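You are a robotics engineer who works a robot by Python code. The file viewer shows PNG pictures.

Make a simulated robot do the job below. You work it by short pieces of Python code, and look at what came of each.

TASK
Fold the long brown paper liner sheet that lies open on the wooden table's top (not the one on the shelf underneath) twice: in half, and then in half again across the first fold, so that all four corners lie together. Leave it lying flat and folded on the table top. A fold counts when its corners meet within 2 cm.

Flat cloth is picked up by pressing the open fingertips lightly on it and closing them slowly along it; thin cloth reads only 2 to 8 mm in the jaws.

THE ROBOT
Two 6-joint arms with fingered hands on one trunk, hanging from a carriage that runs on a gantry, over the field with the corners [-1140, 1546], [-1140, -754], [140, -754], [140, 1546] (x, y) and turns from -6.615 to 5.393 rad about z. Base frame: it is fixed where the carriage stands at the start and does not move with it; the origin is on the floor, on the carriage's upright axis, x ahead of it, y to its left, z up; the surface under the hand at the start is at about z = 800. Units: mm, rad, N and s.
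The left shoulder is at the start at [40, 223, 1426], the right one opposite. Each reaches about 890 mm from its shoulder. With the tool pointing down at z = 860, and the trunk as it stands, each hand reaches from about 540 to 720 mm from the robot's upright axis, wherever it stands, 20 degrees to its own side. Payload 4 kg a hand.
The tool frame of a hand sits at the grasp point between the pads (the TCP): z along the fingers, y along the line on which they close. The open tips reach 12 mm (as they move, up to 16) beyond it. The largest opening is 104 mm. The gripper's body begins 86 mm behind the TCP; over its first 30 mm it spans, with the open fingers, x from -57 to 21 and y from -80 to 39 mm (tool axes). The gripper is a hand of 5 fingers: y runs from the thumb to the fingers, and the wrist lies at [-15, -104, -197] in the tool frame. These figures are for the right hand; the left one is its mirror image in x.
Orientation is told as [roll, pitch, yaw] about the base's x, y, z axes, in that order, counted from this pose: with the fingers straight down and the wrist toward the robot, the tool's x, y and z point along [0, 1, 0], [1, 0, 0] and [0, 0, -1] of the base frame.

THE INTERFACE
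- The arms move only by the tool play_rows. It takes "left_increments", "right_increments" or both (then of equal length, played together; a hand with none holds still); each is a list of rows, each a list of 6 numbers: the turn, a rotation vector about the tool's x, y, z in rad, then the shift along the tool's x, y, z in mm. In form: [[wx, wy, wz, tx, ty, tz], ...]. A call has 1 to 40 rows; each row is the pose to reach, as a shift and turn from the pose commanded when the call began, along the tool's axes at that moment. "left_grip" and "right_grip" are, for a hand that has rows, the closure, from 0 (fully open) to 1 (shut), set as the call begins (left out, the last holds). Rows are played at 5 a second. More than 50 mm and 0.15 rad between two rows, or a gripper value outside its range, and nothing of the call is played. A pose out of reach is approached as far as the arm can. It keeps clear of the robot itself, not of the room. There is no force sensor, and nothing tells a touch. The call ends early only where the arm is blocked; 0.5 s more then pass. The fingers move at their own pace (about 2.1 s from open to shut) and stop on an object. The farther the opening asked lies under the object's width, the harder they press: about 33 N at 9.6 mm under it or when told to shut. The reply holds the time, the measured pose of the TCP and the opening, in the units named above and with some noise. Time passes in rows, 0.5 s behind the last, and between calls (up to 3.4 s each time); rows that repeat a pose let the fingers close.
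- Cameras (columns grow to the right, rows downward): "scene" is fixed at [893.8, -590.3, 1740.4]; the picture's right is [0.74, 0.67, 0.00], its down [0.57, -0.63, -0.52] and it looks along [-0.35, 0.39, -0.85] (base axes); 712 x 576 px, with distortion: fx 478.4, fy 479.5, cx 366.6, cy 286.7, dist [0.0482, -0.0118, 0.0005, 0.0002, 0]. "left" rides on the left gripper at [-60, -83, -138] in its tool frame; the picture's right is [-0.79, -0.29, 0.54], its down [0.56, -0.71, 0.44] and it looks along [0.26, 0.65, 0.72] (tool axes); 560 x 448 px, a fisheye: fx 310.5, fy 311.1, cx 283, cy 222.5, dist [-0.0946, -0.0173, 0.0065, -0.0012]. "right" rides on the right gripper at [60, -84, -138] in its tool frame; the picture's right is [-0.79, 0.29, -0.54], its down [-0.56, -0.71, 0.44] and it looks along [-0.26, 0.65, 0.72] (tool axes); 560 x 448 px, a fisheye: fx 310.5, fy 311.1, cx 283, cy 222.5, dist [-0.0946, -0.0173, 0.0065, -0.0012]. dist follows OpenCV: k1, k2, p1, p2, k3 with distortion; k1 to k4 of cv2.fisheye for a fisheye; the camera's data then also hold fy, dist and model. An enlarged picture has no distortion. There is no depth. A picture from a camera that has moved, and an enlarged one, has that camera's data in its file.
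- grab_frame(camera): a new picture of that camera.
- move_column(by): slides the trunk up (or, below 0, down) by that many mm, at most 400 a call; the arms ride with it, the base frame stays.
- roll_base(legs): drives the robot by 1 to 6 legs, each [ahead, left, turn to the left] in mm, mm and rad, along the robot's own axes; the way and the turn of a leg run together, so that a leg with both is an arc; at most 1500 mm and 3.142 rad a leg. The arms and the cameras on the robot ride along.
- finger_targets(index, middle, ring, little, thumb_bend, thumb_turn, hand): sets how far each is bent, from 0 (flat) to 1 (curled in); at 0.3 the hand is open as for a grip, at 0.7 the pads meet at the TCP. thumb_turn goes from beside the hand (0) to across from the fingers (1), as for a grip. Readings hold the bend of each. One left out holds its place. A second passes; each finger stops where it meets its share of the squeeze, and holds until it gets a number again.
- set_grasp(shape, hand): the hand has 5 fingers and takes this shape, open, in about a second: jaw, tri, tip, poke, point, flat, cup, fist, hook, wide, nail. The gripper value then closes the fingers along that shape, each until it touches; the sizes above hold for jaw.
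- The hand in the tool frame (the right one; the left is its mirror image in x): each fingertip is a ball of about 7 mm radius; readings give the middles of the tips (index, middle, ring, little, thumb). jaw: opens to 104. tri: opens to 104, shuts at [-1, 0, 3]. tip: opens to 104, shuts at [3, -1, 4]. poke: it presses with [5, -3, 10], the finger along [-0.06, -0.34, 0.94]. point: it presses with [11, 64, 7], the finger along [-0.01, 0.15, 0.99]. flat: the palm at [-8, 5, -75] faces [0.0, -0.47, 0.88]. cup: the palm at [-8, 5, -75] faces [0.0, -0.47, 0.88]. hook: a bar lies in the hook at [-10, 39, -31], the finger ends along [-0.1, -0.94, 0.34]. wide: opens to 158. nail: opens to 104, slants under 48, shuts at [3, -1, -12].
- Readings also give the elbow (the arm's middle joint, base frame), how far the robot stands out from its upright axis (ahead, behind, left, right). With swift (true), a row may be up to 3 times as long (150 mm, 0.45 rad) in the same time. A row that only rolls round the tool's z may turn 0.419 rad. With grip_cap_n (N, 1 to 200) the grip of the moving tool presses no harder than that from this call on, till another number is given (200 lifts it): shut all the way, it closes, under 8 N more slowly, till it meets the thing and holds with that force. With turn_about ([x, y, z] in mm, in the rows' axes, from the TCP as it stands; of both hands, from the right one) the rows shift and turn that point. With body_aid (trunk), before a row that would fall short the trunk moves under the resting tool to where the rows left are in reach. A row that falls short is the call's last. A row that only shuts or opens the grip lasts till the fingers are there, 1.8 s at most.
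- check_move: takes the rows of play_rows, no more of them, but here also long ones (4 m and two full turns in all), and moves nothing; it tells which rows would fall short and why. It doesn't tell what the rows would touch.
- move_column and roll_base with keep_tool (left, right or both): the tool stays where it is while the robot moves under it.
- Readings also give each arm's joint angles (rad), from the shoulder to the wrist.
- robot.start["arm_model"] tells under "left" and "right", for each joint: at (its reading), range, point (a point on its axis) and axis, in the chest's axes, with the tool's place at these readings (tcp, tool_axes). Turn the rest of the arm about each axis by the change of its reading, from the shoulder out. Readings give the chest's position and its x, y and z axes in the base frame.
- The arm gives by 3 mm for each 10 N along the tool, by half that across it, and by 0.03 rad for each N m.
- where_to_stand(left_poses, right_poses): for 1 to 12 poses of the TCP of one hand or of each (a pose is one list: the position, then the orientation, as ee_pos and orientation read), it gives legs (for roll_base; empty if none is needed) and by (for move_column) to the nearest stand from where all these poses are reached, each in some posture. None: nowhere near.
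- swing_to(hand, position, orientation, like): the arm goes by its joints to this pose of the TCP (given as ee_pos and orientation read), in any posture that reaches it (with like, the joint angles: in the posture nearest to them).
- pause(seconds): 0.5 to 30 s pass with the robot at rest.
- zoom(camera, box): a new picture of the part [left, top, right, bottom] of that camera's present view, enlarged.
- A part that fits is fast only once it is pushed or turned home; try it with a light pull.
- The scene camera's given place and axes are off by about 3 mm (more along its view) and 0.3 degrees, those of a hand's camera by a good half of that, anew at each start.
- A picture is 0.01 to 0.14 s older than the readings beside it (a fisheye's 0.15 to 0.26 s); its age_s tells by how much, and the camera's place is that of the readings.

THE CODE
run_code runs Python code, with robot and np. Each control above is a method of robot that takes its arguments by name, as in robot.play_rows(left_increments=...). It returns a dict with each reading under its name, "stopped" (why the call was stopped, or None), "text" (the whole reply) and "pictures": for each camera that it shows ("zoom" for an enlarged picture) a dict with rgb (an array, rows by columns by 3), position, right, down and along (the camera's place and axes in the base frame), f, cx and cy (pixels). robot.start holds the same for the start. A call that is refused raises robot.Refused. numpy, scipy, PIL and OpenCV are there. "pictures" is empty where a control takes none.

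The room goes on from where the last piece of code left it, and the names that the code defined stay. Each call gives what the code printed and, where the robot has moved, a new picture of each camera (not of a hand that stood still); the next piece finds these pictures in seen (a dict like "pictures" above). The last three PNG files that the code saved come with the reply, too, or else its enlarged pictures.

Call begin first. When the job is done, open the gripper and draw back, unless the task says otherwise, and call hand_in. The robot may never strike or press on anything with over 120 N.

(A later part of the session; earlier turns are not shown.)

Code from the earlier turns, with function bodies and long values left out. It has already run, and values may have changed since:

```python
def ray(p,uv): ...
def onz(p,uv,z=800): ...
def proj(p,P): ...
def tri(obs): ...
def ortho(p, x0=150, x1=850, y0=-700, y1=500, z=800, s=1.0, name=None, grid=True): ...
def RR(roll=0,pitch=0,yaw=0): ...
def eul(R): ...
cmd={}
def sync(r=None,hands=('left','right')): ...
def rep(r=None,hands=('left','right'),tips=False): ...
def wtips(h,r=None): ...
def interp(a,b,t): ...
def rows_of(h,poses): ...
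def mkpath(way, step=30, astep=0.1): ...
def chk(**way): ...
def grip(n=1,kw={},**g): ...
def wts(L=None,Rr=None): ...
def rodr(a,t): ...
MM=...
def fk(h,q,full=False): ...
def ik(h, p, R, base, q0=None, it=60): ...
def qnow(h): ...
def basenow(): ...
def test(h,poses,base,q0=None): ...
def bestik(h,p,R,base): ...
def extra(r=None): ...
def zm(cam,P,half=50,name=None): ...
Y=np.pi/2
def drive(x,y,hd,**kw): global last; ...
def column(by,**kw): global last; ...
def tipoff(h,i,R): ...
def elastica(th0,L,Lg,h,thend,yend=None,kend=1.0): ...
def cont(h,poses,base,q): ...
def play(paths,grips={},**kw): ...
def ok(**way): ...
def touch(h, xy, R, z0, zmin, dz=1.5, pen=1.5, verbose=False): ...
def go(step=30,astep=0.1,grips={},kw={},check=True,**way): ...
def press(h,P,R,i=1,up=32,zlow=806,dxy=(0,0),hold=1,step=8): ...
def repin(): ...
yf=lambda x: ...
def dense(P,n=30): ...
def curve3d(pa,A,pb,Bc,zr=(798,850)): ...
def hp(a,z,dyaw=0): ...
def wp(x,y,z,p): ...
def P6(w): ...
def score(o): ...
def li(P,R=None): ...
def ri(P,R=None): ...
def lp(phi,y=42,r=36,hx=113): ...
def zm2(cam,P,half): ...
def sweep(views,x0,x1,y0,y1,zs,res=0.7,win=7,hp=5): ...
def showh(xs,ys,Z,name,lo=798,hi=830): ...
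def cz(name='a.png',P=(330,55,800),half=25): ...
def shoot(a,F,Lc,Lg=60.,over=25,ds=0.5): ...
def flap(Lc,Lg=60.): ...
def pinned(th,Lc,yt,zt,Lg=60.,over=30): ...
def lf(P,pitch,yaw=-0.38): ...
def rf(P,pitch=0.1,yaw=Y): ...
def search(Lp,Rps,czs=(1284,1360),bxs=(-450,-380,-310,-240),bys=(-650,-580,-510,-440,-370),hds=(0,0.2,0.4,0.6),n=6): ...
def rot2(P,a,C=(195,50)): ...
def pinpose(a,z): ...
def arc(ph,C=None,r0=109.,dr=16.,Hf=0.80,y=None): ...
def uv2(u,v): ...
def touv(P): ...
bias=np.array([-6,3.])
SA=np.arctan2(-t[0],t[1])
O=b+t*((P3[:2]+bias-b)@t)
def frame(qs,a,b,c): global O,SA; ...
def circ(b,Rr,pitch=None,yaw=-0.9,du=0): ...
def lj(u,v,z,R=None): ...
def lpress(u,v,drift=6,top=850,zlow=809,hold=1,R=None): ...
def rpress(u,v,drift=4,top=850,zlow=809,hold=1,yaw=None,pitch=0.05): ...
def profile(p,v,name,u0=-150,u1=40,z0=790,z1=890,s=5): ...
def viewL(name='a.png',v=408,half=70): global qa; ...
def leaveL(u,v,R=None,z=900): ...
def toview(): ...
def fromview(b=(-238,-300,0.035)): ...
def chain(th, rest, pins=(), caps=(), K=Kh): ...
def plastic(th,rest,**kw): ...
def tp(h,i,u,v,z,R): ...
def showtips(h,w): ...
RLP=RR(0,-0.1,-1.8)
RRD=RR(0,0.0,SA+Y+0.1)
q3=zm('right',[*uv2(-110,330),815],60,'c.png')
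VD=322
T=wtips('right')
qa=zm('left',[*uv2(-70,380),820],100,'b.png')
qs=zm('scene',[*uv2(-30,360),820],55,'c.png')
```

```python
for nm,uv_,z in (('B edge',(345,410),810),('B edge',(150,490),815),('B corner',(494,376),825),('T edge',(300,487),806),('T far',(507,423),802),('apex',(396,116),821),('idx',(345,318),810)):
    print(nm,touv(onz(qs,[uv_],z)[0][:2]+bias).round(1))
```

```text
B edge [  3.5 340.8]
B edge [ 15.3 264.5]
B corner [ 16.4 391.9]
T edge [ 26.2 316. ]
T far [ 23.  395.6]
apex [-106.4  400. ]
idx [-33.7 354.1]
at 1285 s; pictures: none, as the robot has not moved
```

```python
go(right=[tp('right',0,-50,VD,806,RRD)],step=2)
go(right=[tp('right',0,-36,VD,806,RRD)],step=2)
T=wtips('right'); print(np.c_[touv(T),T[:,2]].round(1))
T=wtips('left'); print(np.c_[touv(T),T[:,2]].round(1))
qa=zm('left',[*uv2(-70,380),820],100,'b.png'); profile(qa,404,'a.png')
qs=zm('scene',[*uv2(-40,205),820],115,'c.png')
```

```text
[[-37.2 323.2 808.2]
 [-15.8 344.4 814.5]
 [ 10.2 338.3 817.9]
 [ 36.7 319.5 828.7]
 [-60.4 289.3 839.7]]
[[-42.5 392.3 806.3]
 [-15.8 386.9 807.2]
 [  7.1 401.6 810.2]
 [ 24.9 431.  819.4]
 [-78.  425.2 828.7]]
at 1287 s; pictures: scene, right, b.png, a.png, c.png
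```

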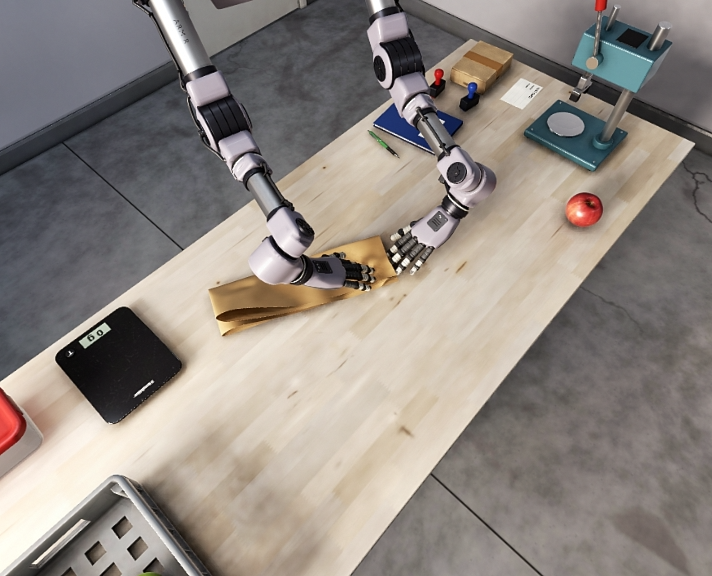

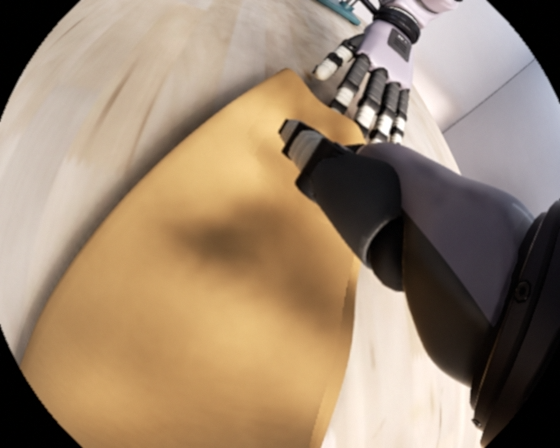

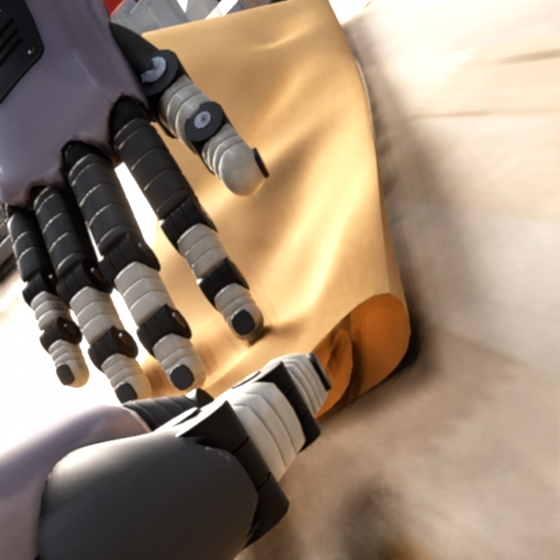

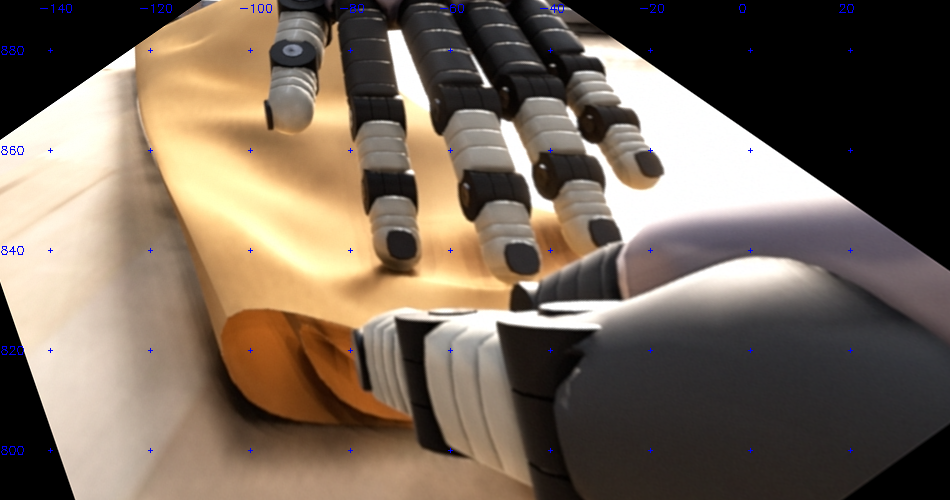

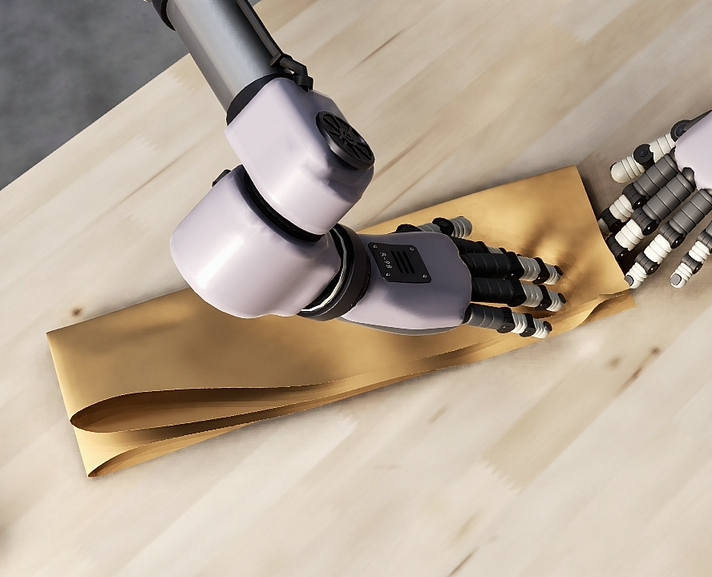

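```python
last=robot.finger_targets(middle=0.055,ring=0.08,hand='right')
T=wtips('right'); print(np.c_[touv(T),T[:,2]].round(1))
go(left=[tp('left',0,-42,394,810,RLP),tp('left',0,-42,435,812,RLP)],step=4)
go(left=[tp('left',0,-42,470,850,RLP)],step=15)
qa=zm('left',[*uv2(-60,390),820],90,'b.png'); profile(qa,404,'a.png')
qs=zm('scene',[*uv2(-40,205),820],115,'c.png')
```

```text
[[-35.7 324.  807.9]
 [-14.  340.1 807.9]
 [ 11.5 331.3 809.9]
 [ 37.8 320.2 829.5]
 [-59.3 290.1 840.3]]
at 1292 s; pictures: scene, left, b.png, a.png, c.png
```

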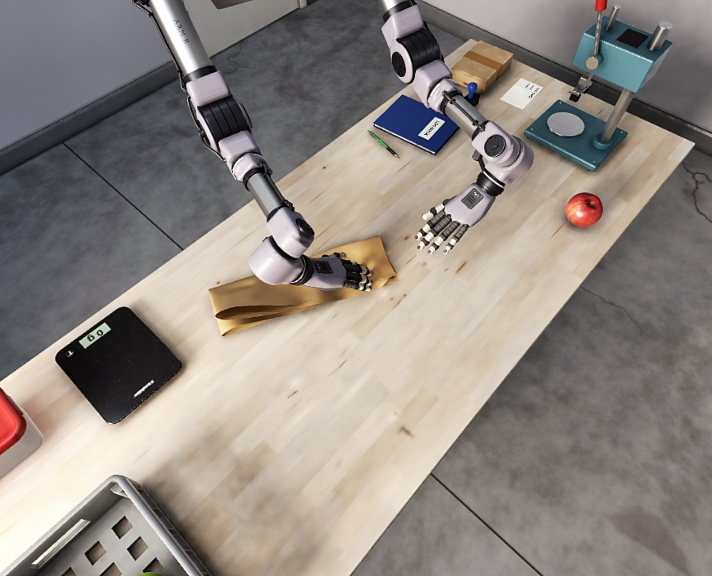

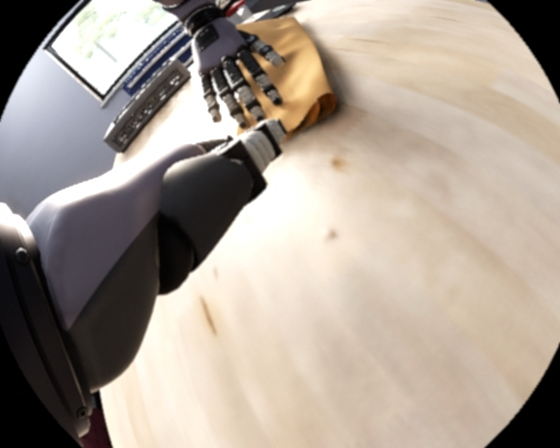

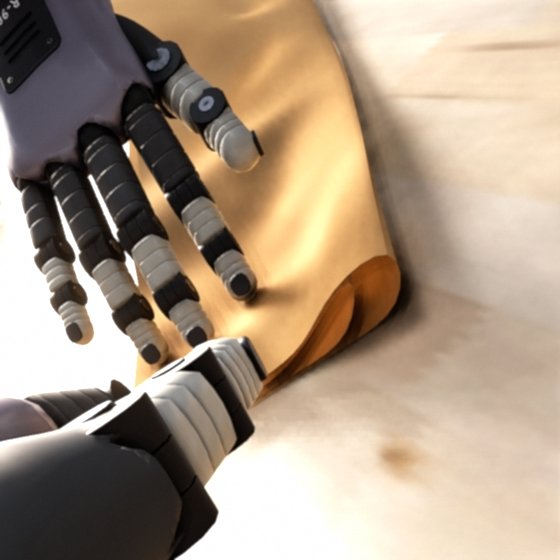

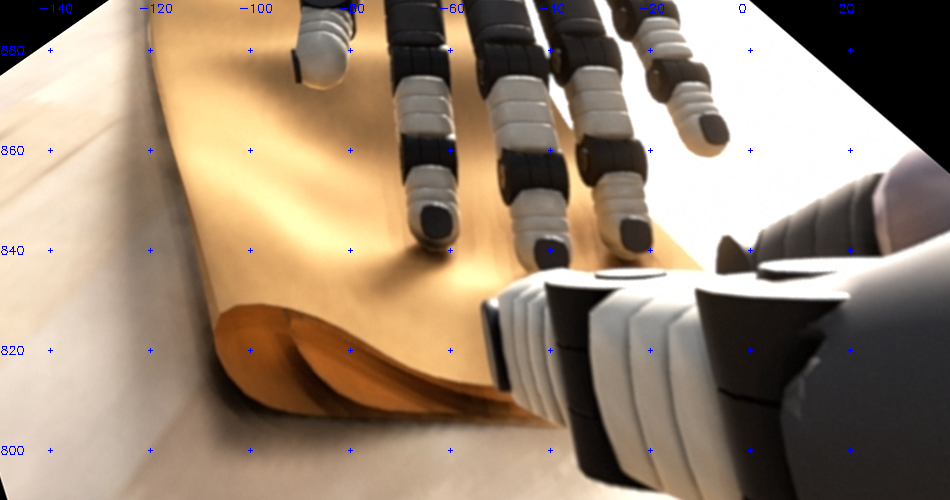

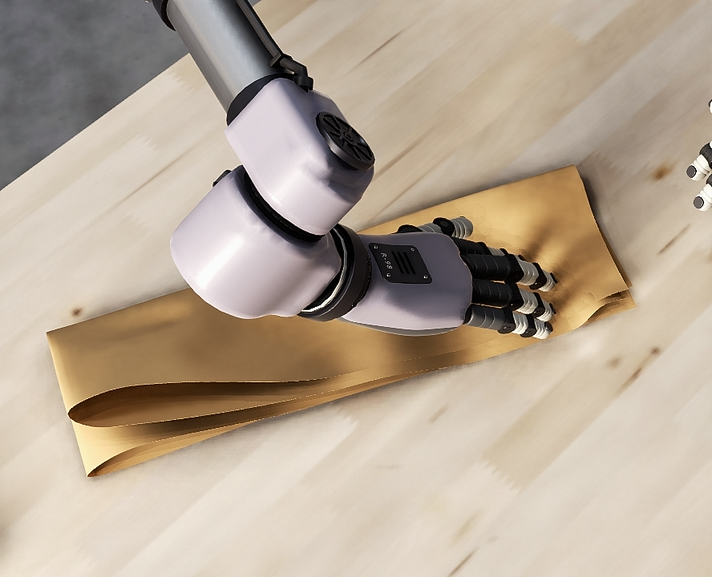

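```python
profile(qa,394,'a.png')
VS=378
go(left=[tp('left',0,-118,440,870,RLP),tp('left',0,-118,VS,850,RLP)],step=15)
go(left=[tp('left',0,-114,VS,826,RLP)],step=5)
go(left=[tp('left',0,-103,VS,824,RLP),tp('left',0,-92,VS,825,RLP),tp('left',0,-84,VS,823,RLP)],step=2.5)
T=wtips('left'); print(np.c_[touv(T),T[:,2]].round(1))
qa=zm('left',[*uv2(-90,385),815],90,'b.png')
q3=zm('right',[*uv2(-95,370),815],70,'c.png')
```

```text
[[ -85.9  379.6  827. ]
 [ -58.4  374.2  825.3]
 [ -36.   387.8  830. ]
 [ -18.1  417.1  839.2]
 [-121.   411.9  848.5]]
at 1300 s; pictures: scene, left, a.png, b.png, c.png
```

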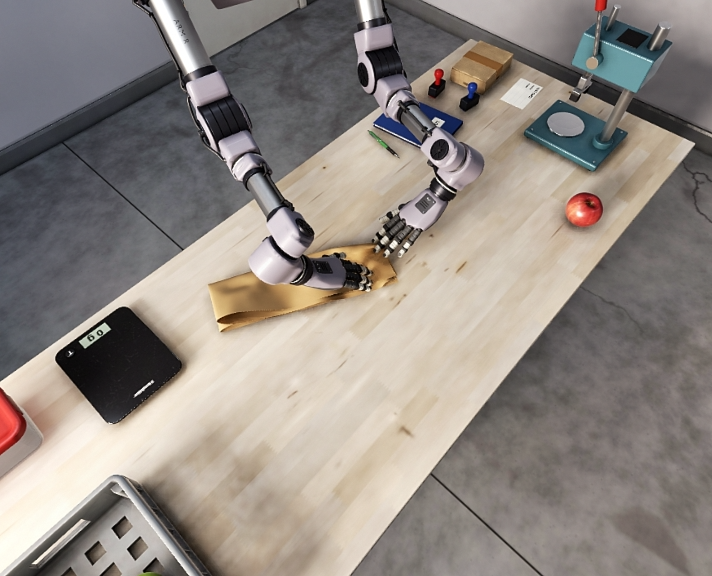

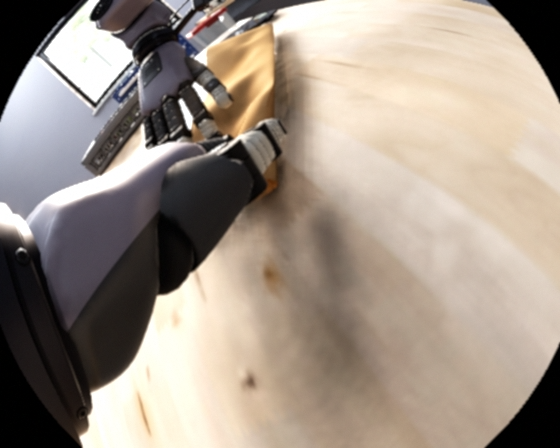

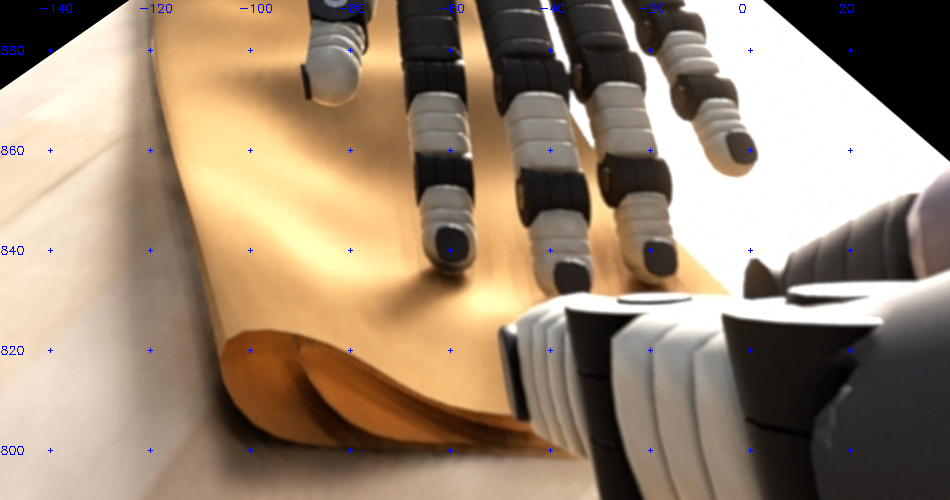

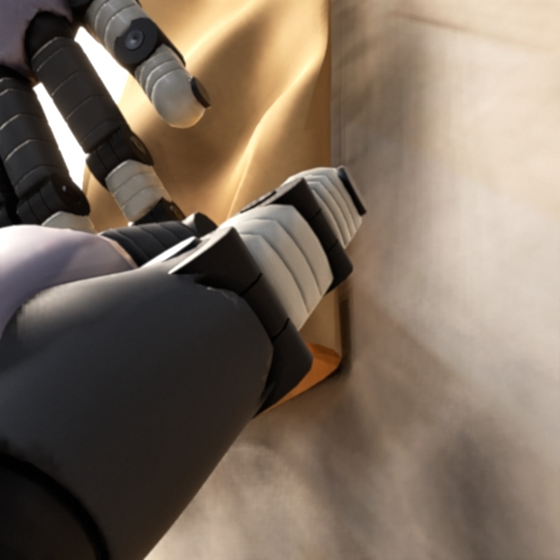

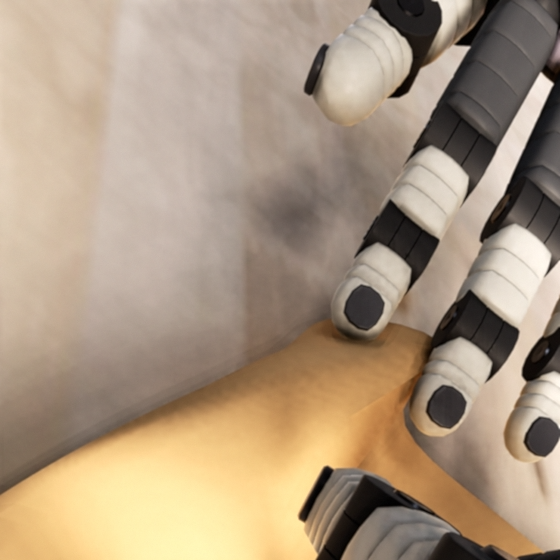

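```python
go(left=[tp('left',0,-90,VS,842,RLP)],step=4)
go(left=[tp('left',0,-118,VS,848,RLP)],step=10)
qa=zm('left',[*uv2(-90,385),815],90); 
q3=zm('right',[*uv2(-95,350),815],80,'a.png')
VS=347
go(left=[tp('left',0,-118,VS,848,RLP)],step=15)
go(left=[tp('left',0,-113,VS,826,RLP)],step=5)
go(left=[tp('left',0,-102,VS,824,RLP),tp('left',0,-91,VS,825,RLP),tp('left',0,-83,VS,823.5,RLP)],step=2.5)
T=wtips('left'); print(np.c_[touv(T),T[:,2]].round(1))
q3=zm('right',[*uv2(-95,350),815],80,'b.png')
go(left=[tp('left',0,-90,VS,845,RLP)],step=4)
go(left=[tp('left',0,-80,400,860,RLP),tp('left',0,-20,480,860,RLP)],step=15)
qa=zm('left',[*uv2(-60,390),820],90); profile(qa,392,'c.png')
```

```text
[[ -84.1  346.8  827.3]
 [ -57.1  341.1  825.9]
 [ -33.9  355.   829.7]
 [ -15.9  384.3  838.9]
 [-118.8  379.2  848.1]]
at 1313 s; pictures: scene, left, a.png, b.png, c.png
```

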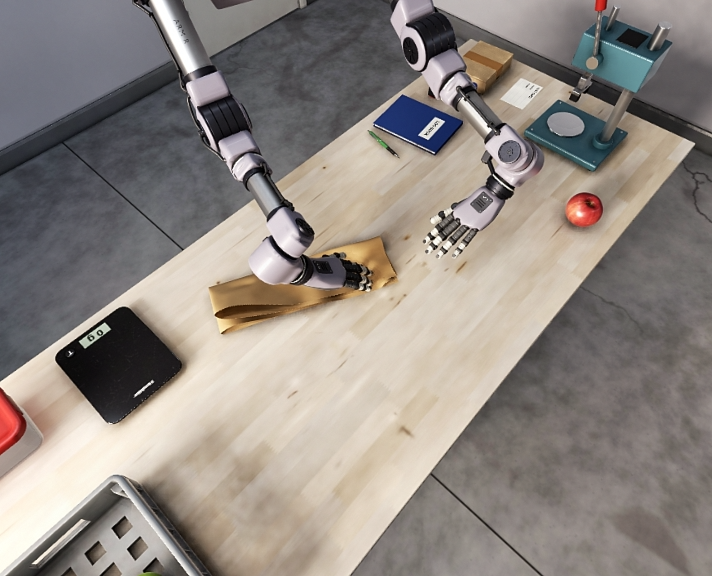

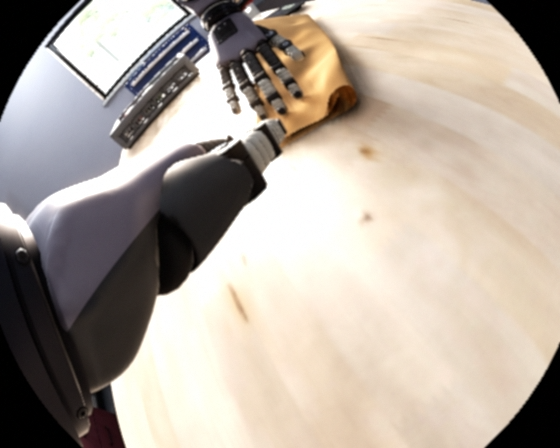

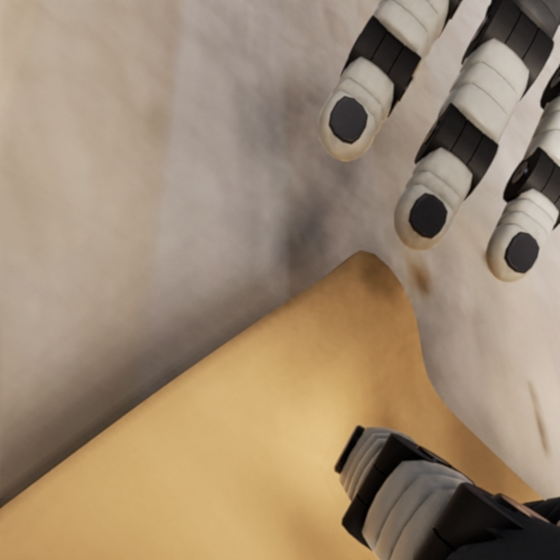

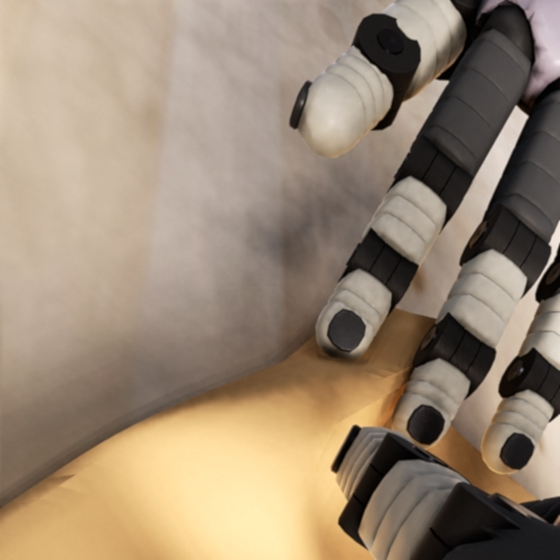

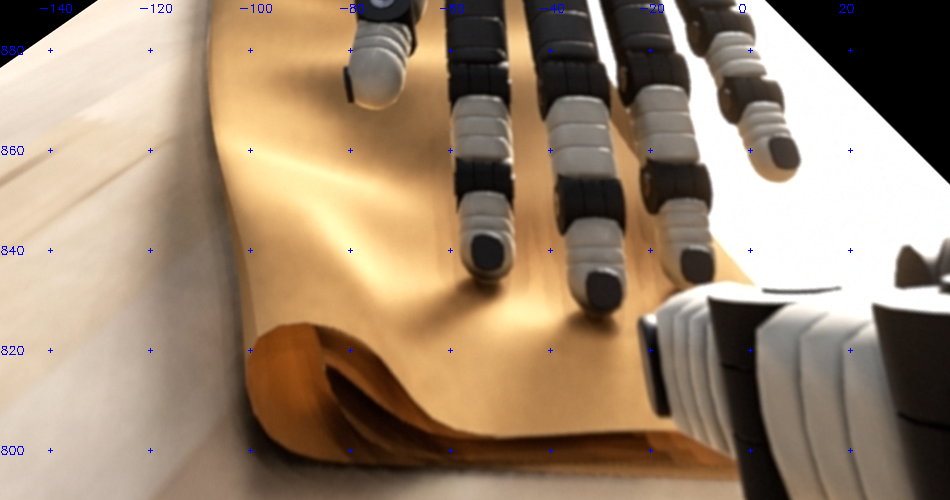

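```python
go(right=[tp('right',0,-38,VD,825,RRD)],step=3)
go(right=[tp('right',0,-45,VD,880,RRD),tp('right',0,-60,200,930,RRD)],step=15)
go(left=[tp('left',0,40,490,860,RLP)],step=15)
robot.pause(seconds=1.5)
qa=zm('left',[*uv2(-45,395),820],90,'b.png'); profile(qa,396,'a.png')
qs=zm('scene',[*uv2(-40,205),820],115,'c.png')
```

```text
left hand would fall short: row 1 (row 1: the arm is stretched; short by 58.0 mm and 0.0 rad; the last pose is in reach with the trunk moved by -200.0 mm; with body_aid the robot looks for a place fro
Traceback (most recent call last):
  File "code229", line 4, in <module>
    go(left=[tp('left',0,40,490,860,RLP)],step=15)
    ~~^^^^^^^^^^^^^^^^^^^^^^^^^^^^^^^^^^^^^^^^^^^^
  File "code36", line 6, in go
    if 'every row' not in t: print(t); raise RuntimeError('not in reach')
                                       ^^^^^^^^^^^^^^^^^^^^^^^^^^^^^^^^^^
RuntimeError: not in reach
at 1317 s; pictures: scene, right
```

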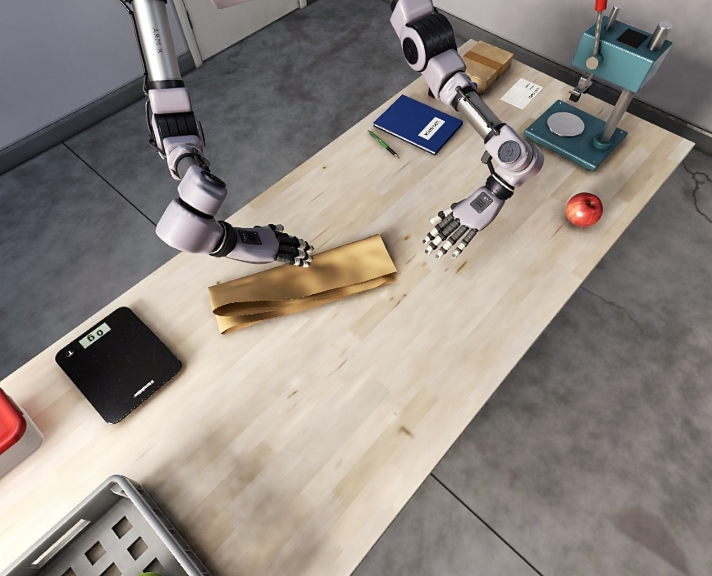

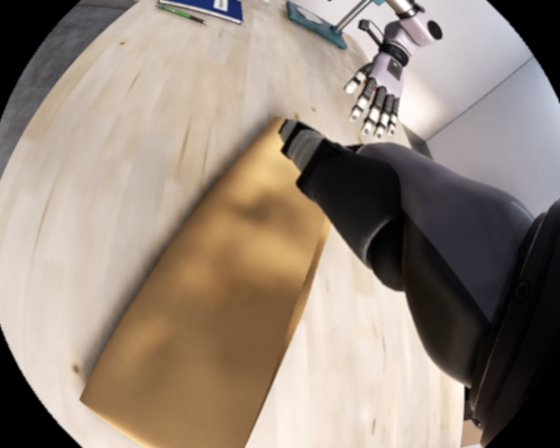

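```python
RV4=RR(0,-0.3,-1.45)
w=[tp('left',0,10,470,880,RV4)]
print(ok(left=w)); go(left=w,step=15)
qa=zm('left',[*uv2(-45,395),820],90,'b.png'); profile(qa,396,'a.png')
qs=zm('scene',[*uv2(-40,205),820],115,'c.png')
```

```text
every row is in reach
at 1319 s; pictures: scene, left, b.png, a.png, c.png
```

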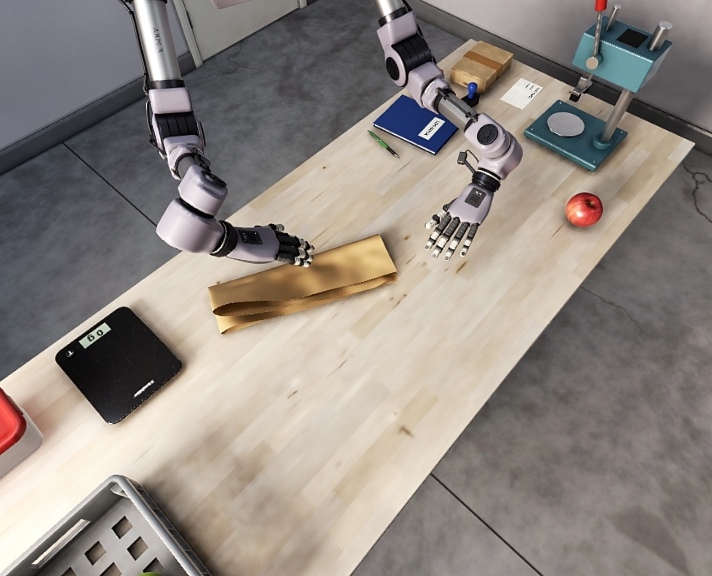

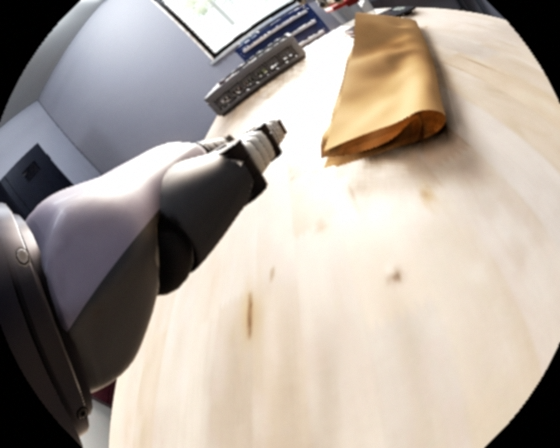

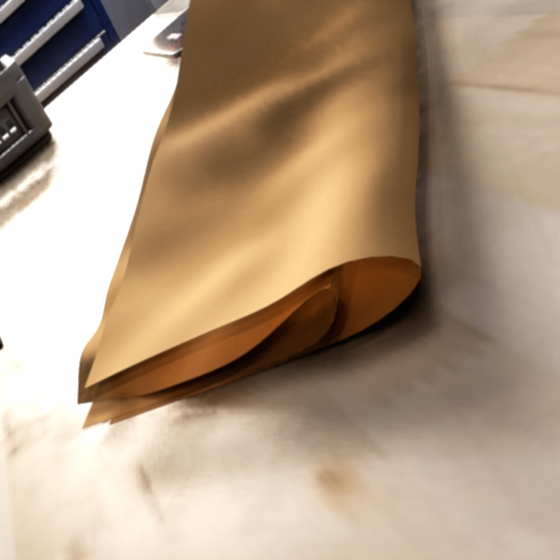

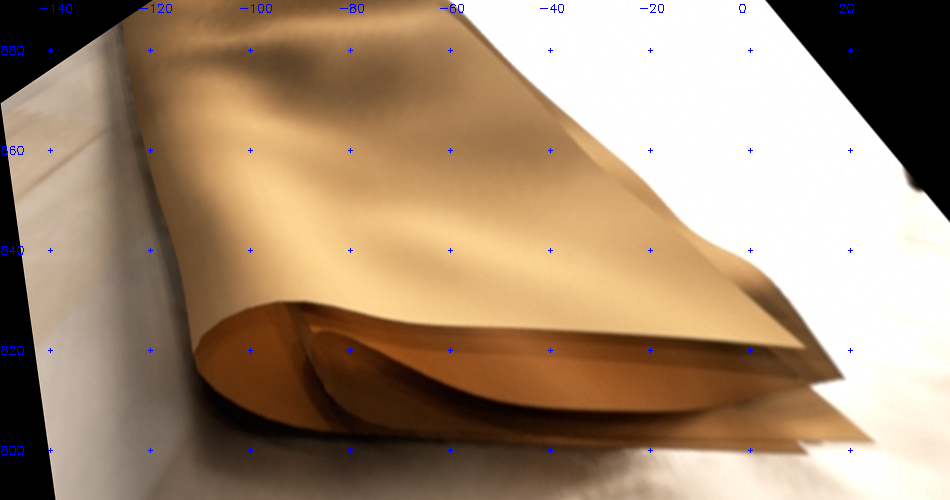

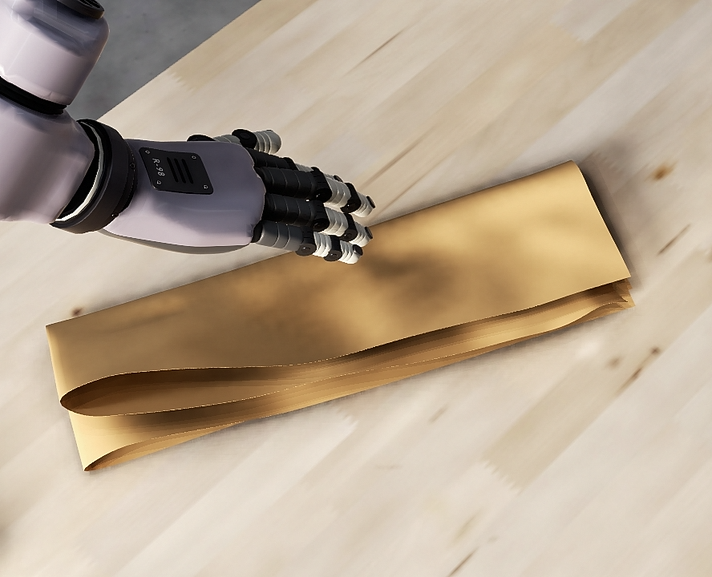

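```python
def remeasure(qs,Bfar,Tube):
    global SA,O
    a=onz(qs,[Bfar],801)[0][:2]+bias; b=onz(qs,[Tube],802)[0][:2]+np.array([-4,2.])
    t=(a-b)/np.linalg.norm(a-b); SA=np.arctan2(-t[0],t[1]); O=b; print('SA',round(SA,3),'O',O,'len',np.linalg.norm(a-b).round(1))
Bf=uv2(11,396); Tu=onz(qs,[(85,470)],802)[0][:2]+np.array([-4,2.]); t=(Bf-Tu)/np.linalg.norm(Bf-Tu); SA=np.arctan2(-t[0],t[1]); O=Tu
print(SA,O,touv(Bf))
go(left=[(cmd['left'][0]+[-60,0,70],None)],right=[(cmd['right'][0]+[0,0,30],None)])
last=robot.finger_targets(index=0.045,middle=0.0,ring=0.035,little=0.0,hand='right')
last=robot.finger_targets(index=0.1,middle=0.0,ring=0.0,little=0.0,hand='left')
RLP=RR(0,-0.05,SA-Y+0.25); RRP=RR(0,0.0,SA+Y+0.1)
showtips('right',tp('right',0,-72,14,808,RRP)); showtips('left',tp('left',0,-100,20,825,RLP))
Lp=[tp('left',0,-135,15,880,RLP),tp('left',0,-135,15,810,RLP),tp('left',0,-85,15,825,RLP),tp('left',0,-135,140,810,RLP),tp('left',0,-85,140,825,RLP)]
Rps=[tp('right',0,-72,-40,880,RRP),tp('right',0,-72,14,806,RRP),tp('right',0,-100,40,806,RRP)]
search(Lp,Rps,czs=(1318,),bxs=(-330,-280,-230,-180),bys=(-400,-350,-300,-250,-200,-150),hds=(-0.45,-0.3,-0.15,0),n=6)
```

```text
-0.46550060840119445 [ 348.5 -461.6] [ -0.  409.7]
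right [[-72.0, 14.0, 808.0], [-48.5, 30.6, 807.5], [-22.6, 21.8, 809.4], [3.6, 6.5, 823.4], [-93.5, -23.5, 834.7]]
left [[-100.0, 20.0, 825.0], [-72.4, 5.5, 832.0], [-49.4, 19.0, 837.1], [-31.0, 47.5, 847.6], [-133.8, 43.1, 858.0]]
(-0.2, -0.12, -0.2, 0.21, (-280, -250, -0.3, 1318))
(-0.2, -0.18, -0.2, 0.2, (-230, -250, -0.3, 1318))
(-0.23, -0.23, -0.16, 0.15, (-230, -300, -0.15, 1318))
(-0.23, -0.21, -0.23, 0.17, (-180, -200, -0.45, 1318))
(-0.24, -0.11, -0.24, 0.16, (-230, -200, -0.45, 1318))
(-0.26, -0.26, -0.2, 0.14, (-180, -250, -0.3, 1318))
at 1322 s; pictures: scene, right, left
```

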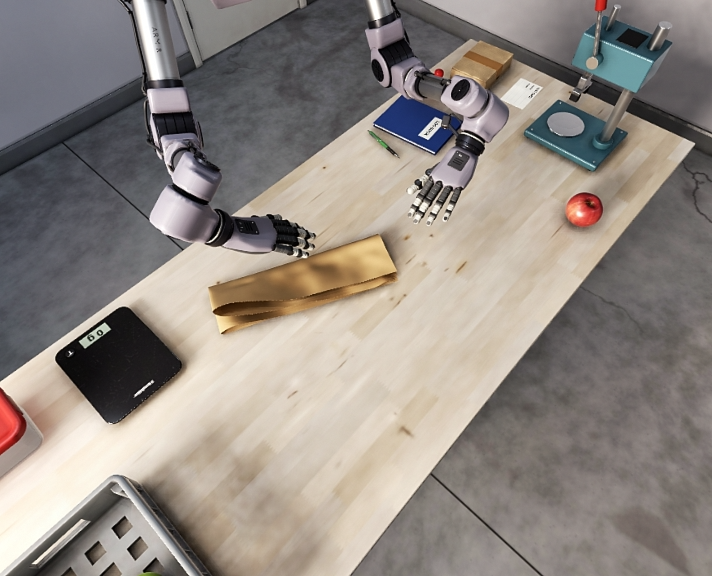

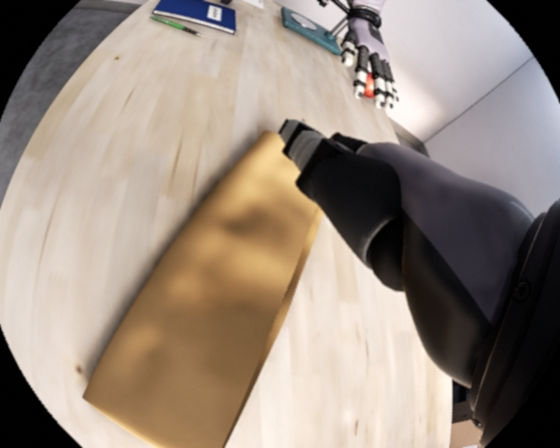

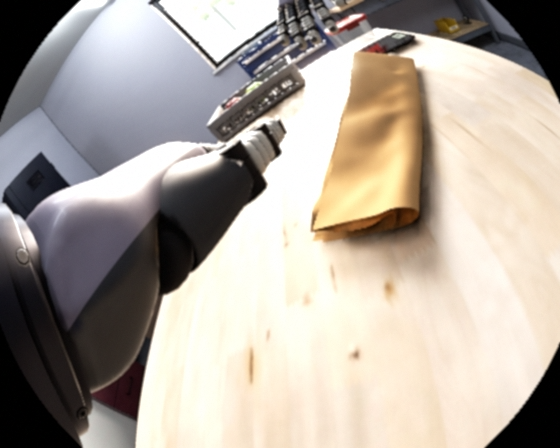

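```python
last=robot.finger_targets(index=0.06,middle=0.02,ring=0.045,little=0.0,hand='left')
RLS=RR(0,0.05,SA); RRS=RR(0,-0.12,SA+np.pi)
showtips('right',tp('right',1,-72,50,808,RRS)); showtips('left',tp('left',1,-100,50,825,RLS))
def search2(Lp,Rps,cands,n=6):
    res=[]
    for b in cands:
        good=True; j2={}; el={}
        for h,Ps in (('left',Lp),('right',Rps)):
            q=qnow(h); j2[h]=9; mm=9
            for p,R in Ps:
                q,e,m,pts=ik(h,p,R,b,q,50)
                if e>0.01: good=False;break
                j2[h]=min(j2[h],q[1]); mm=min(mm,m); el[h]=(pts[2].round(0).tolist(),round(mm,2))
            if not good: break
        if good: res.append((round(float(min(j2.values())),2),b,el))
    res.sort(key=lambda r:-r[0])
    for r in res[:n]: print(r)
import itertools
Lp=[tp('left',1,-150,35,860,RLS),tp('left',1,-135,35,810,RLS),tp('left',1,-85,35,825,RLS),tp('left',1,-135,170,810,RLS),tp('left',1,-85,170,825,RLS)]
Rps=[tp('right',1,30,35,850,RRS),tp('right',1,-72,35,806,RRS),tp('right',1,30,170,830,RRS),tp('right',1,-72,170,806,RRS)]
search2(Lp,Rps,[(x,y,h,1318) for x,y,h in itertools.product((0,60,120),(-745,-700,-650),(0.7,0.85,1.0,1.15))])
```

```text
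right [[-57.8, 25.0, 806.8], [-72.0, 50.0, 808.0], [-60.5, 74.9, 808.5], [-41.1, 99.5, 820.3], [-19.7, -0.1, 829.1]]
left [[-114.0, 25.9, 826.2], [-100.0, 50.0, 825.0], [-110.4, 75.4, 826.7], [-126.6, 100.5, 844.7], [-146.6, -0.2, 857.2]]
(-0.21, (60, -700, 0.85, 1318), {'left': ([4.0, -448.0, 992.0], 0.19), 'right': ([370.0, -597.0, 1079.0], 0.07)})
(-0.21, (120, -745, 1.0, 1318), {'left': ([44.0, -470.0, 1007.0], 0.18), 'right': ([392.0, -628.0, 1046.0], 0.16)})
(-0.22, (120, -700, 1.0, 1318), {'left': ([45.0, -469.0, 994.0], 0.15), 'right': ([376.0, -626.0, 1016.0], 0.19)})
(-0.25, (120, -650, 0.85, 1318), {'left': ([7.0, -448.0, 975.0], 0.14), 'right': ([350.0, -602.0, 1017.0], 0.05)})
(-0.26, (60, -745, 1.0, 1318), {'left': ([31.0, -463.0, 1028.0], 0.12), 'right': ([385.0, -609.0, 1081.0], 0.19)})
(-0.28, (120, -745, 1.15, 1318), {'left': ([68.0, -478.0, 1032.0], 0.03), 'right': ([402.0, -644.0, 1016.0], 0.33)})
at 1323 s; pictures: scene
```

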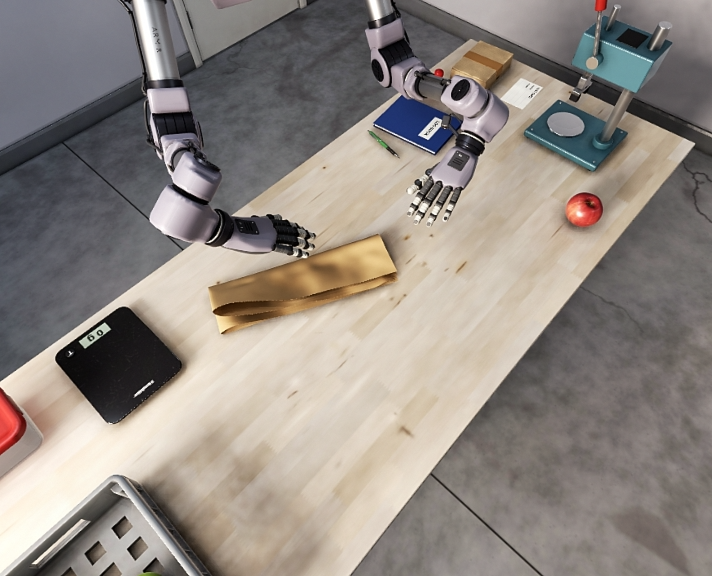

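```python
r=robot.grab_frame(camera='scene')
print(r['text'])
from PIL import Image
Image.fromarray(r['pictures']['scene']['rgb']).save('/tmp/s.png')
```

```text
taken
at 1323 s; pictures: s.png
```

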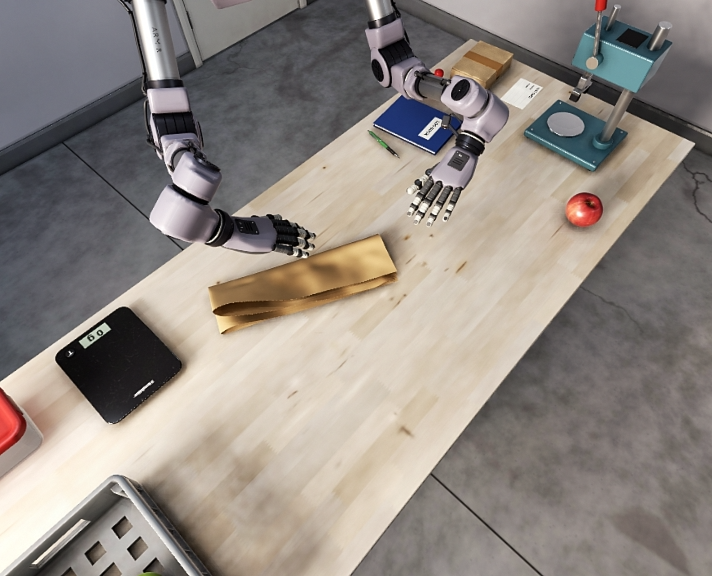

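```python
print(last['text'][:2500])
q=robot.zoom(camera='scene',box=[190,190,420,376])['pictures']['zoom']
Image.fromarray(q['rgb']).save('/tmp/z.png')
```

```text
clock: 1322.8
left_ee_pos: [510.4, 53.9, 901.8]
left_orientation: [-0.004, -0.301, -1.45]
left_gripper_width: 36.4
left_shape: fingers
left_bend: [0.06, 0.02, 0.03, 0.0, 0.7, 0.01]
left_fingertips: [[-14.3, 90.0, -18.1], [9.8, 104.0, -17.6], [35.2, 93.5, -18.8], [60.3, 76.5, -35.9], [-40.4, 55.9, -47.4]]
left_joint angles: [0.372, 0.087, 0.0, 1.599, 0.915, -1.477, -0.984]
left_elbow: [198.0, 275.7, 1010.3]
right_ee_pos: [357.7, -317.6, 946.3]
right_orientation: [-0.002, -0.002, 1.172]
right_gripper_width: 36.3
right_shape: fingers
right_bend: [0.05, 0.0, 0.03, 0.0, 0.7, 0.0]
right_fingertips: [[15.0, 90.8, -19.7], [-10.0, 105.0, -19.2], [-34.9, 93.6, -21.1], [-59.5, 75.8, -35.1], [40.1, 55.6, -46.4]]
right_joint angles: [0.55, 0.236, 0.0, 1.548, 0.935, -1.946, -1.187]
right_elbow: [59.1, -267.8, 1048.8]
trunk travel left (down, up): [-491.0, 309.0]
robot x, y, heading: [-69.9, 94.5, -0.328]
stands out: [652.0, 94.0, 348.0, 415.0]
chest position: [-68.3, 95.2, 1318.1]
chest axes: [[0.9466, -0.3223, 0.0], [0.3223, 0.9466, 0.0], [0.0, 0.0, 1.0]]
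at 1323 s; pictures: z.png
```

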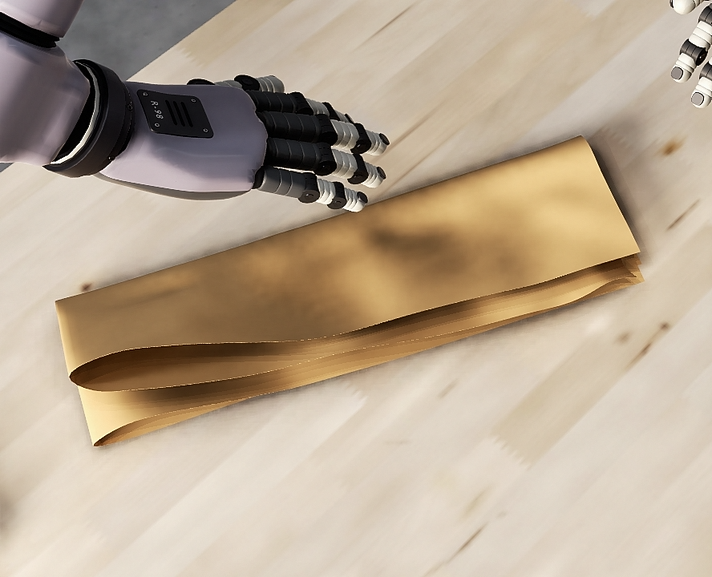

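```python
print(MM['left']['rg'],MM['right']['rg'])
import time
from scipy.optimize import minimize
def evalb(b,Lp,Rps,ret=False):
    out={}
    for h,Ps in (('left',Lp),('right',Rps)):
        q=qnow(h); j2=9; mm=9; ee=0; el=[]
        for p,R in Ps:
            q,e,m,pts=ik(h,p,R,b,q,60); ee=max(ee,e); j2=min(j2,q[1]); mm=min(mm,m); el.append(pts[2])
        out[h]=(j2,mm,ee,np.round(q,2),np.round(el[-1]))
    return out
for pl,pr in ((0.05,-0.12),(-0.12,-0.12),(-0.12,-0.2)):
  RLS=RR(0,pl,SA); RRS=RR(0,pr,SA+np.pi)
  for v in (40,150,260):
    Lp=[tp('left',1,-135,v,826,RLS),tp('left',1,-92,v,823,RLS)]
    Rps=[tp('right',1,-72,v,808,RRS)]
    best=[]
    for cz in (1230,1320,1400):
      for bx in (40,70,100,135):
        for hd in (0.8,0.9,1.0,1.1):
            b=(bx,-750,hd,cz); o=evalb(b,Lp,Rps)
            if max(o['left'][2],o['right'][2])<0.01: best.append((round(min(o['left'][0],o['right'][0]),3),b,o))
    best.sort(key=lambda r:-r[0])
    if best:
        s,b,o=best[0]; print(pl,pr,v,s,b,o['left'][3:],o['right'][3:])
    else: print(pl,pr,v,None)
```

```text
[[-1.2  3. ]
 [-0.4  2.6]
 [ 0.   2.5]
 [-2.9  2.9]
 [-2.   2. ]
 [-3.   3. ]] [[-1.2  3. ]
 [-0.4  2.6]
 [ 0.   2.5]
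 [-2.9  2.9]
 [-2.   2. ]
 [-3.   3. ]]
0.05 -0.12 40 -0.115 (40, -750, 0.9, 1400) (array([ 0.1, -0.1,  1.6,  0.5, -1.5, -1.4]), array([ -47., -565., 1061.])) (array([ 0.4, -0.1,  0.9,  0.7, -1.5, -1.8]), array([ 313., -703., 1100.]))
0.05 -0.12 150 -0.09 (135, -750, 1.1, 1400) (array([ 0.4, -0.1,  1.1,  0.5, -1.5, -1.6]), array([  53., -482., 1096.])) (array([ 0.5, -0.1,  0.8,  0.7, -1.3, -1.7]), array([ 410., -633., 1112.]))
0.05 -0.12 260 -0.092 (135, -750, 1.1, 1230) (array([ 0.8, -0.1,  1. ,  0.6, -1.7, -1.4]), array([  96., -394., 1004.])) (array([ 0.8, -0.1,  0.9,  0.7, -1.6, -1.5]), array([ 443., -566., 1010.]))
-0.12 -0.12 40 -0.077 (70, -750, 1.0, 1400) (array([ 0.1, -0.1,  1.5,  0.7, -1.5, -1.5]), array([ -48., -558., 1060.])) (array([ 0.3, -0.1,  1.2,  0.7, -1.5, -1.7]), array([ 321., -723., 1076.]))
-0.12 -0.12 150 -0.065 (100, -750, 1.1, 1400) (array([ 0.5, -0.1,  0.8,  0.7, -1.4, -1.7]), array([  28., -448., 1117.])) (array([ 0.6, -0. ,  0.7,  0.8, -1.3, -1.8]), array([ 405., -617., 1132.]))
-0.12 -0.12 260 -0.063 (100, -750, 1.1, 1230) (array([ 0.8, -0.1,  0.8,  0.7, -1.6, -1.5]), array([  65., -375., 1026.])) (array([ 0.9, -0. ,  0.7,  0.7, -1.6, -1.6]), array([ 436., -555., 1037.]))
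-0.12 -0.2 40 -0.057 (70, -750, 1.0, 1400) (array([ 0.1, -0.1,  1.5,  0.7, -1.5, -1.5]), array([ -48., -558., 1060.])) (array([ 0.3, -0. ,  1.1,  0.8, -1.5, -1.8]), array([ 336., -721., 1080.]))
-0.12 -0.2 150 -0.059 (135, -750, 1.1, 1400) (array([ 0.5, -0. ,  0.9,  0.8, -1.4, -1.7]), array([  37., -459., 1102.])) (array([ 0.6, -0.1,  0.7,  0.8, -1.3, -1.8]), array([ 428., -621., 1125.]))
-0.12 -0.2 260 -0.063 (100, -750, 1.1, 1230) (array([ 0.8, -0.1,  0.8,  0.7, -1.6, -1.5]), array([  65., -375., 1026.])) (array([ 0.9, -0. ,  0.5,  0.8, -1.5, -1.7]), array([ 449., -548., 1056.]))
at 1323 s; pictures: none, as the robot has not moved
```

```python
column(1400-1318)
last=robot.finger_targets(index=0.3,middle=0.3,ring=0.32,little=0.2,hand='left'); sync()
print(last['left_fingertips'],last['left_bend'])
RLS=RR(0,-0.35,SA); RRS=RR(0,-0.12,SA+np.pi)
for v in (40,150,260):
    Lp=[tp('left',1,-140,v,826,RLS),tp('left',1,-92,v,823,RLS)]
    Rps=[tp('right',1,10,v,830,RRS),tp('right',1,-72,v,808,RRS)]
    for b in ((70,-750,1.0,1400),(85,-750,1.05,1380),(100,-750,1.08,1360)):
        o=evalb(b,Lp,Rps); print(v,b,[(round(o[h][0],2),round(o[h][1],2),round(o[h][2],3),o[h][3].tolist()) for h in o])
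showtips('left',tp('left',1,-140,40,826,RLS)); showtips('right',tp('right',1,-72,40,808,RRS))
```

```text
chest [-68.3, 96.6, 1397.8] None
[[-11.9, 59.5, 2.7], [10.8, 61.1, 3.8], [30.8, 57.1, 0.5], [56.2, 61.0, -22.8], [-41.4, 56.1, -46.8]] [0.29, 0.29, 0.31, 0.2, 0.74, 0.01]
40 (70, -750, 1.0, 1400) [(np.float64(-0.04), 0.36, 0.0, [0.09, -0.04, 1.41, 0.96, -1.44, -1.57]), (np.float64(-0.08), 0.32, 0.001, [0.26, -0.08, 1.17, 0.69, -1.52, -1.72])]
40 (85, -750, 1.05, 1380) [(np.float64(-0.06), 0.34, 0.0, [0.09, -0.06, 1.48, 0.94, -1.52, -1.54]), (np.float64(-0.06), 0.34, 0.001, [0.17, -0.06, 1.35, 0.7, -1.57, -1.63])]
40 (100, -750, 1.08, 1360) [(np.float64(-0.06), 0.34, 0.0, [0.07, -0.06, 1.56, 0.93, -1.58, -1.51]), (np.float64(-0.07), 0.33, 0.001, [0.11, -0.07, 1.49, 0.69, -1.61, -1.56])]
150 (70, -750, 1.0, 1400) [(np.float64(-0.01), 0.4, 0.001, [0.52, -0.01, 0.8, 1.02, -1.34, -1.73]), (np.float64(-0.07), 0.02, 0.068, [0.91, -0.07, 0.06, 0.79, -1.14, -2.01])]
150 (85, -750, 1.05, 1380) [(np.float64(-0.03), 0.37, 0.0, [0.48, -0.03, 0.92, 0.98, -1.42, -1.67]), (np.float64(-0.06), 0.35, 0.001, [0.64, -0.06, 0.62, 0.74, -1.36, -1.79])]
150 (100, -750, 1.08, 1360) [(np.float64(-0.04), 0.36, 0.0, [0.45, -0.04, 1.04, 0.96, -1.49, -1.62]), (np.float64(-0.06), 0.34, 0.0, [0.51, -0.06, 0.93, 0.72, -1.47, -1.66])]
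260 (70, -750, 1.0, 1400) [(np.float64(0.01), 0.0, 0.201, [0.98, 0.01, 0.03, 1.07, -1.13, -1.99]), (np.float64(-0.08), 0.0, 0.336, [1.0, -0.08, 0.03, 0.71, -1.1, -1.91])]
260 (85, -750, 1.05, 1380) [(np.float64(-0.02), 0.0, 0.176, [1.01, -0.02, 0.03, 1.04, -1.17, -1.98]), (np.float64(-0.06), 0.0, 0.25, [1.01, -0.06, 0.03, 0.75, -1.12, -1.9])]
260 (100, -750, 1.08, 1360) [(np.float64(-0.03), 0.0, 0.142, [1.03, -0.03, 0.03, 1.03, -1.21, -1.97]), (np.float64(-0.05), 0.0, 0.179, [1.03, -0.05, 0.03, 0.77, -1.14, -1.89])]
left [[-141.9, 17.3, 826.5], [-140.0, 40.0, 826.0], [-144.9, 60.0, 827.7], [-149.2, 85.4, 851.0], [-162.0, -12.2, 871.8]]
right [[-57.8, 15.0, 806.8], [-72.0, 40.0, 808.0], [-60.5, 64.9, 808.5], [-41.1, 89.5, 820.3], [-19.7, -10.1, 829.1]]
at 1326 s; pictures: scene, right, left
```

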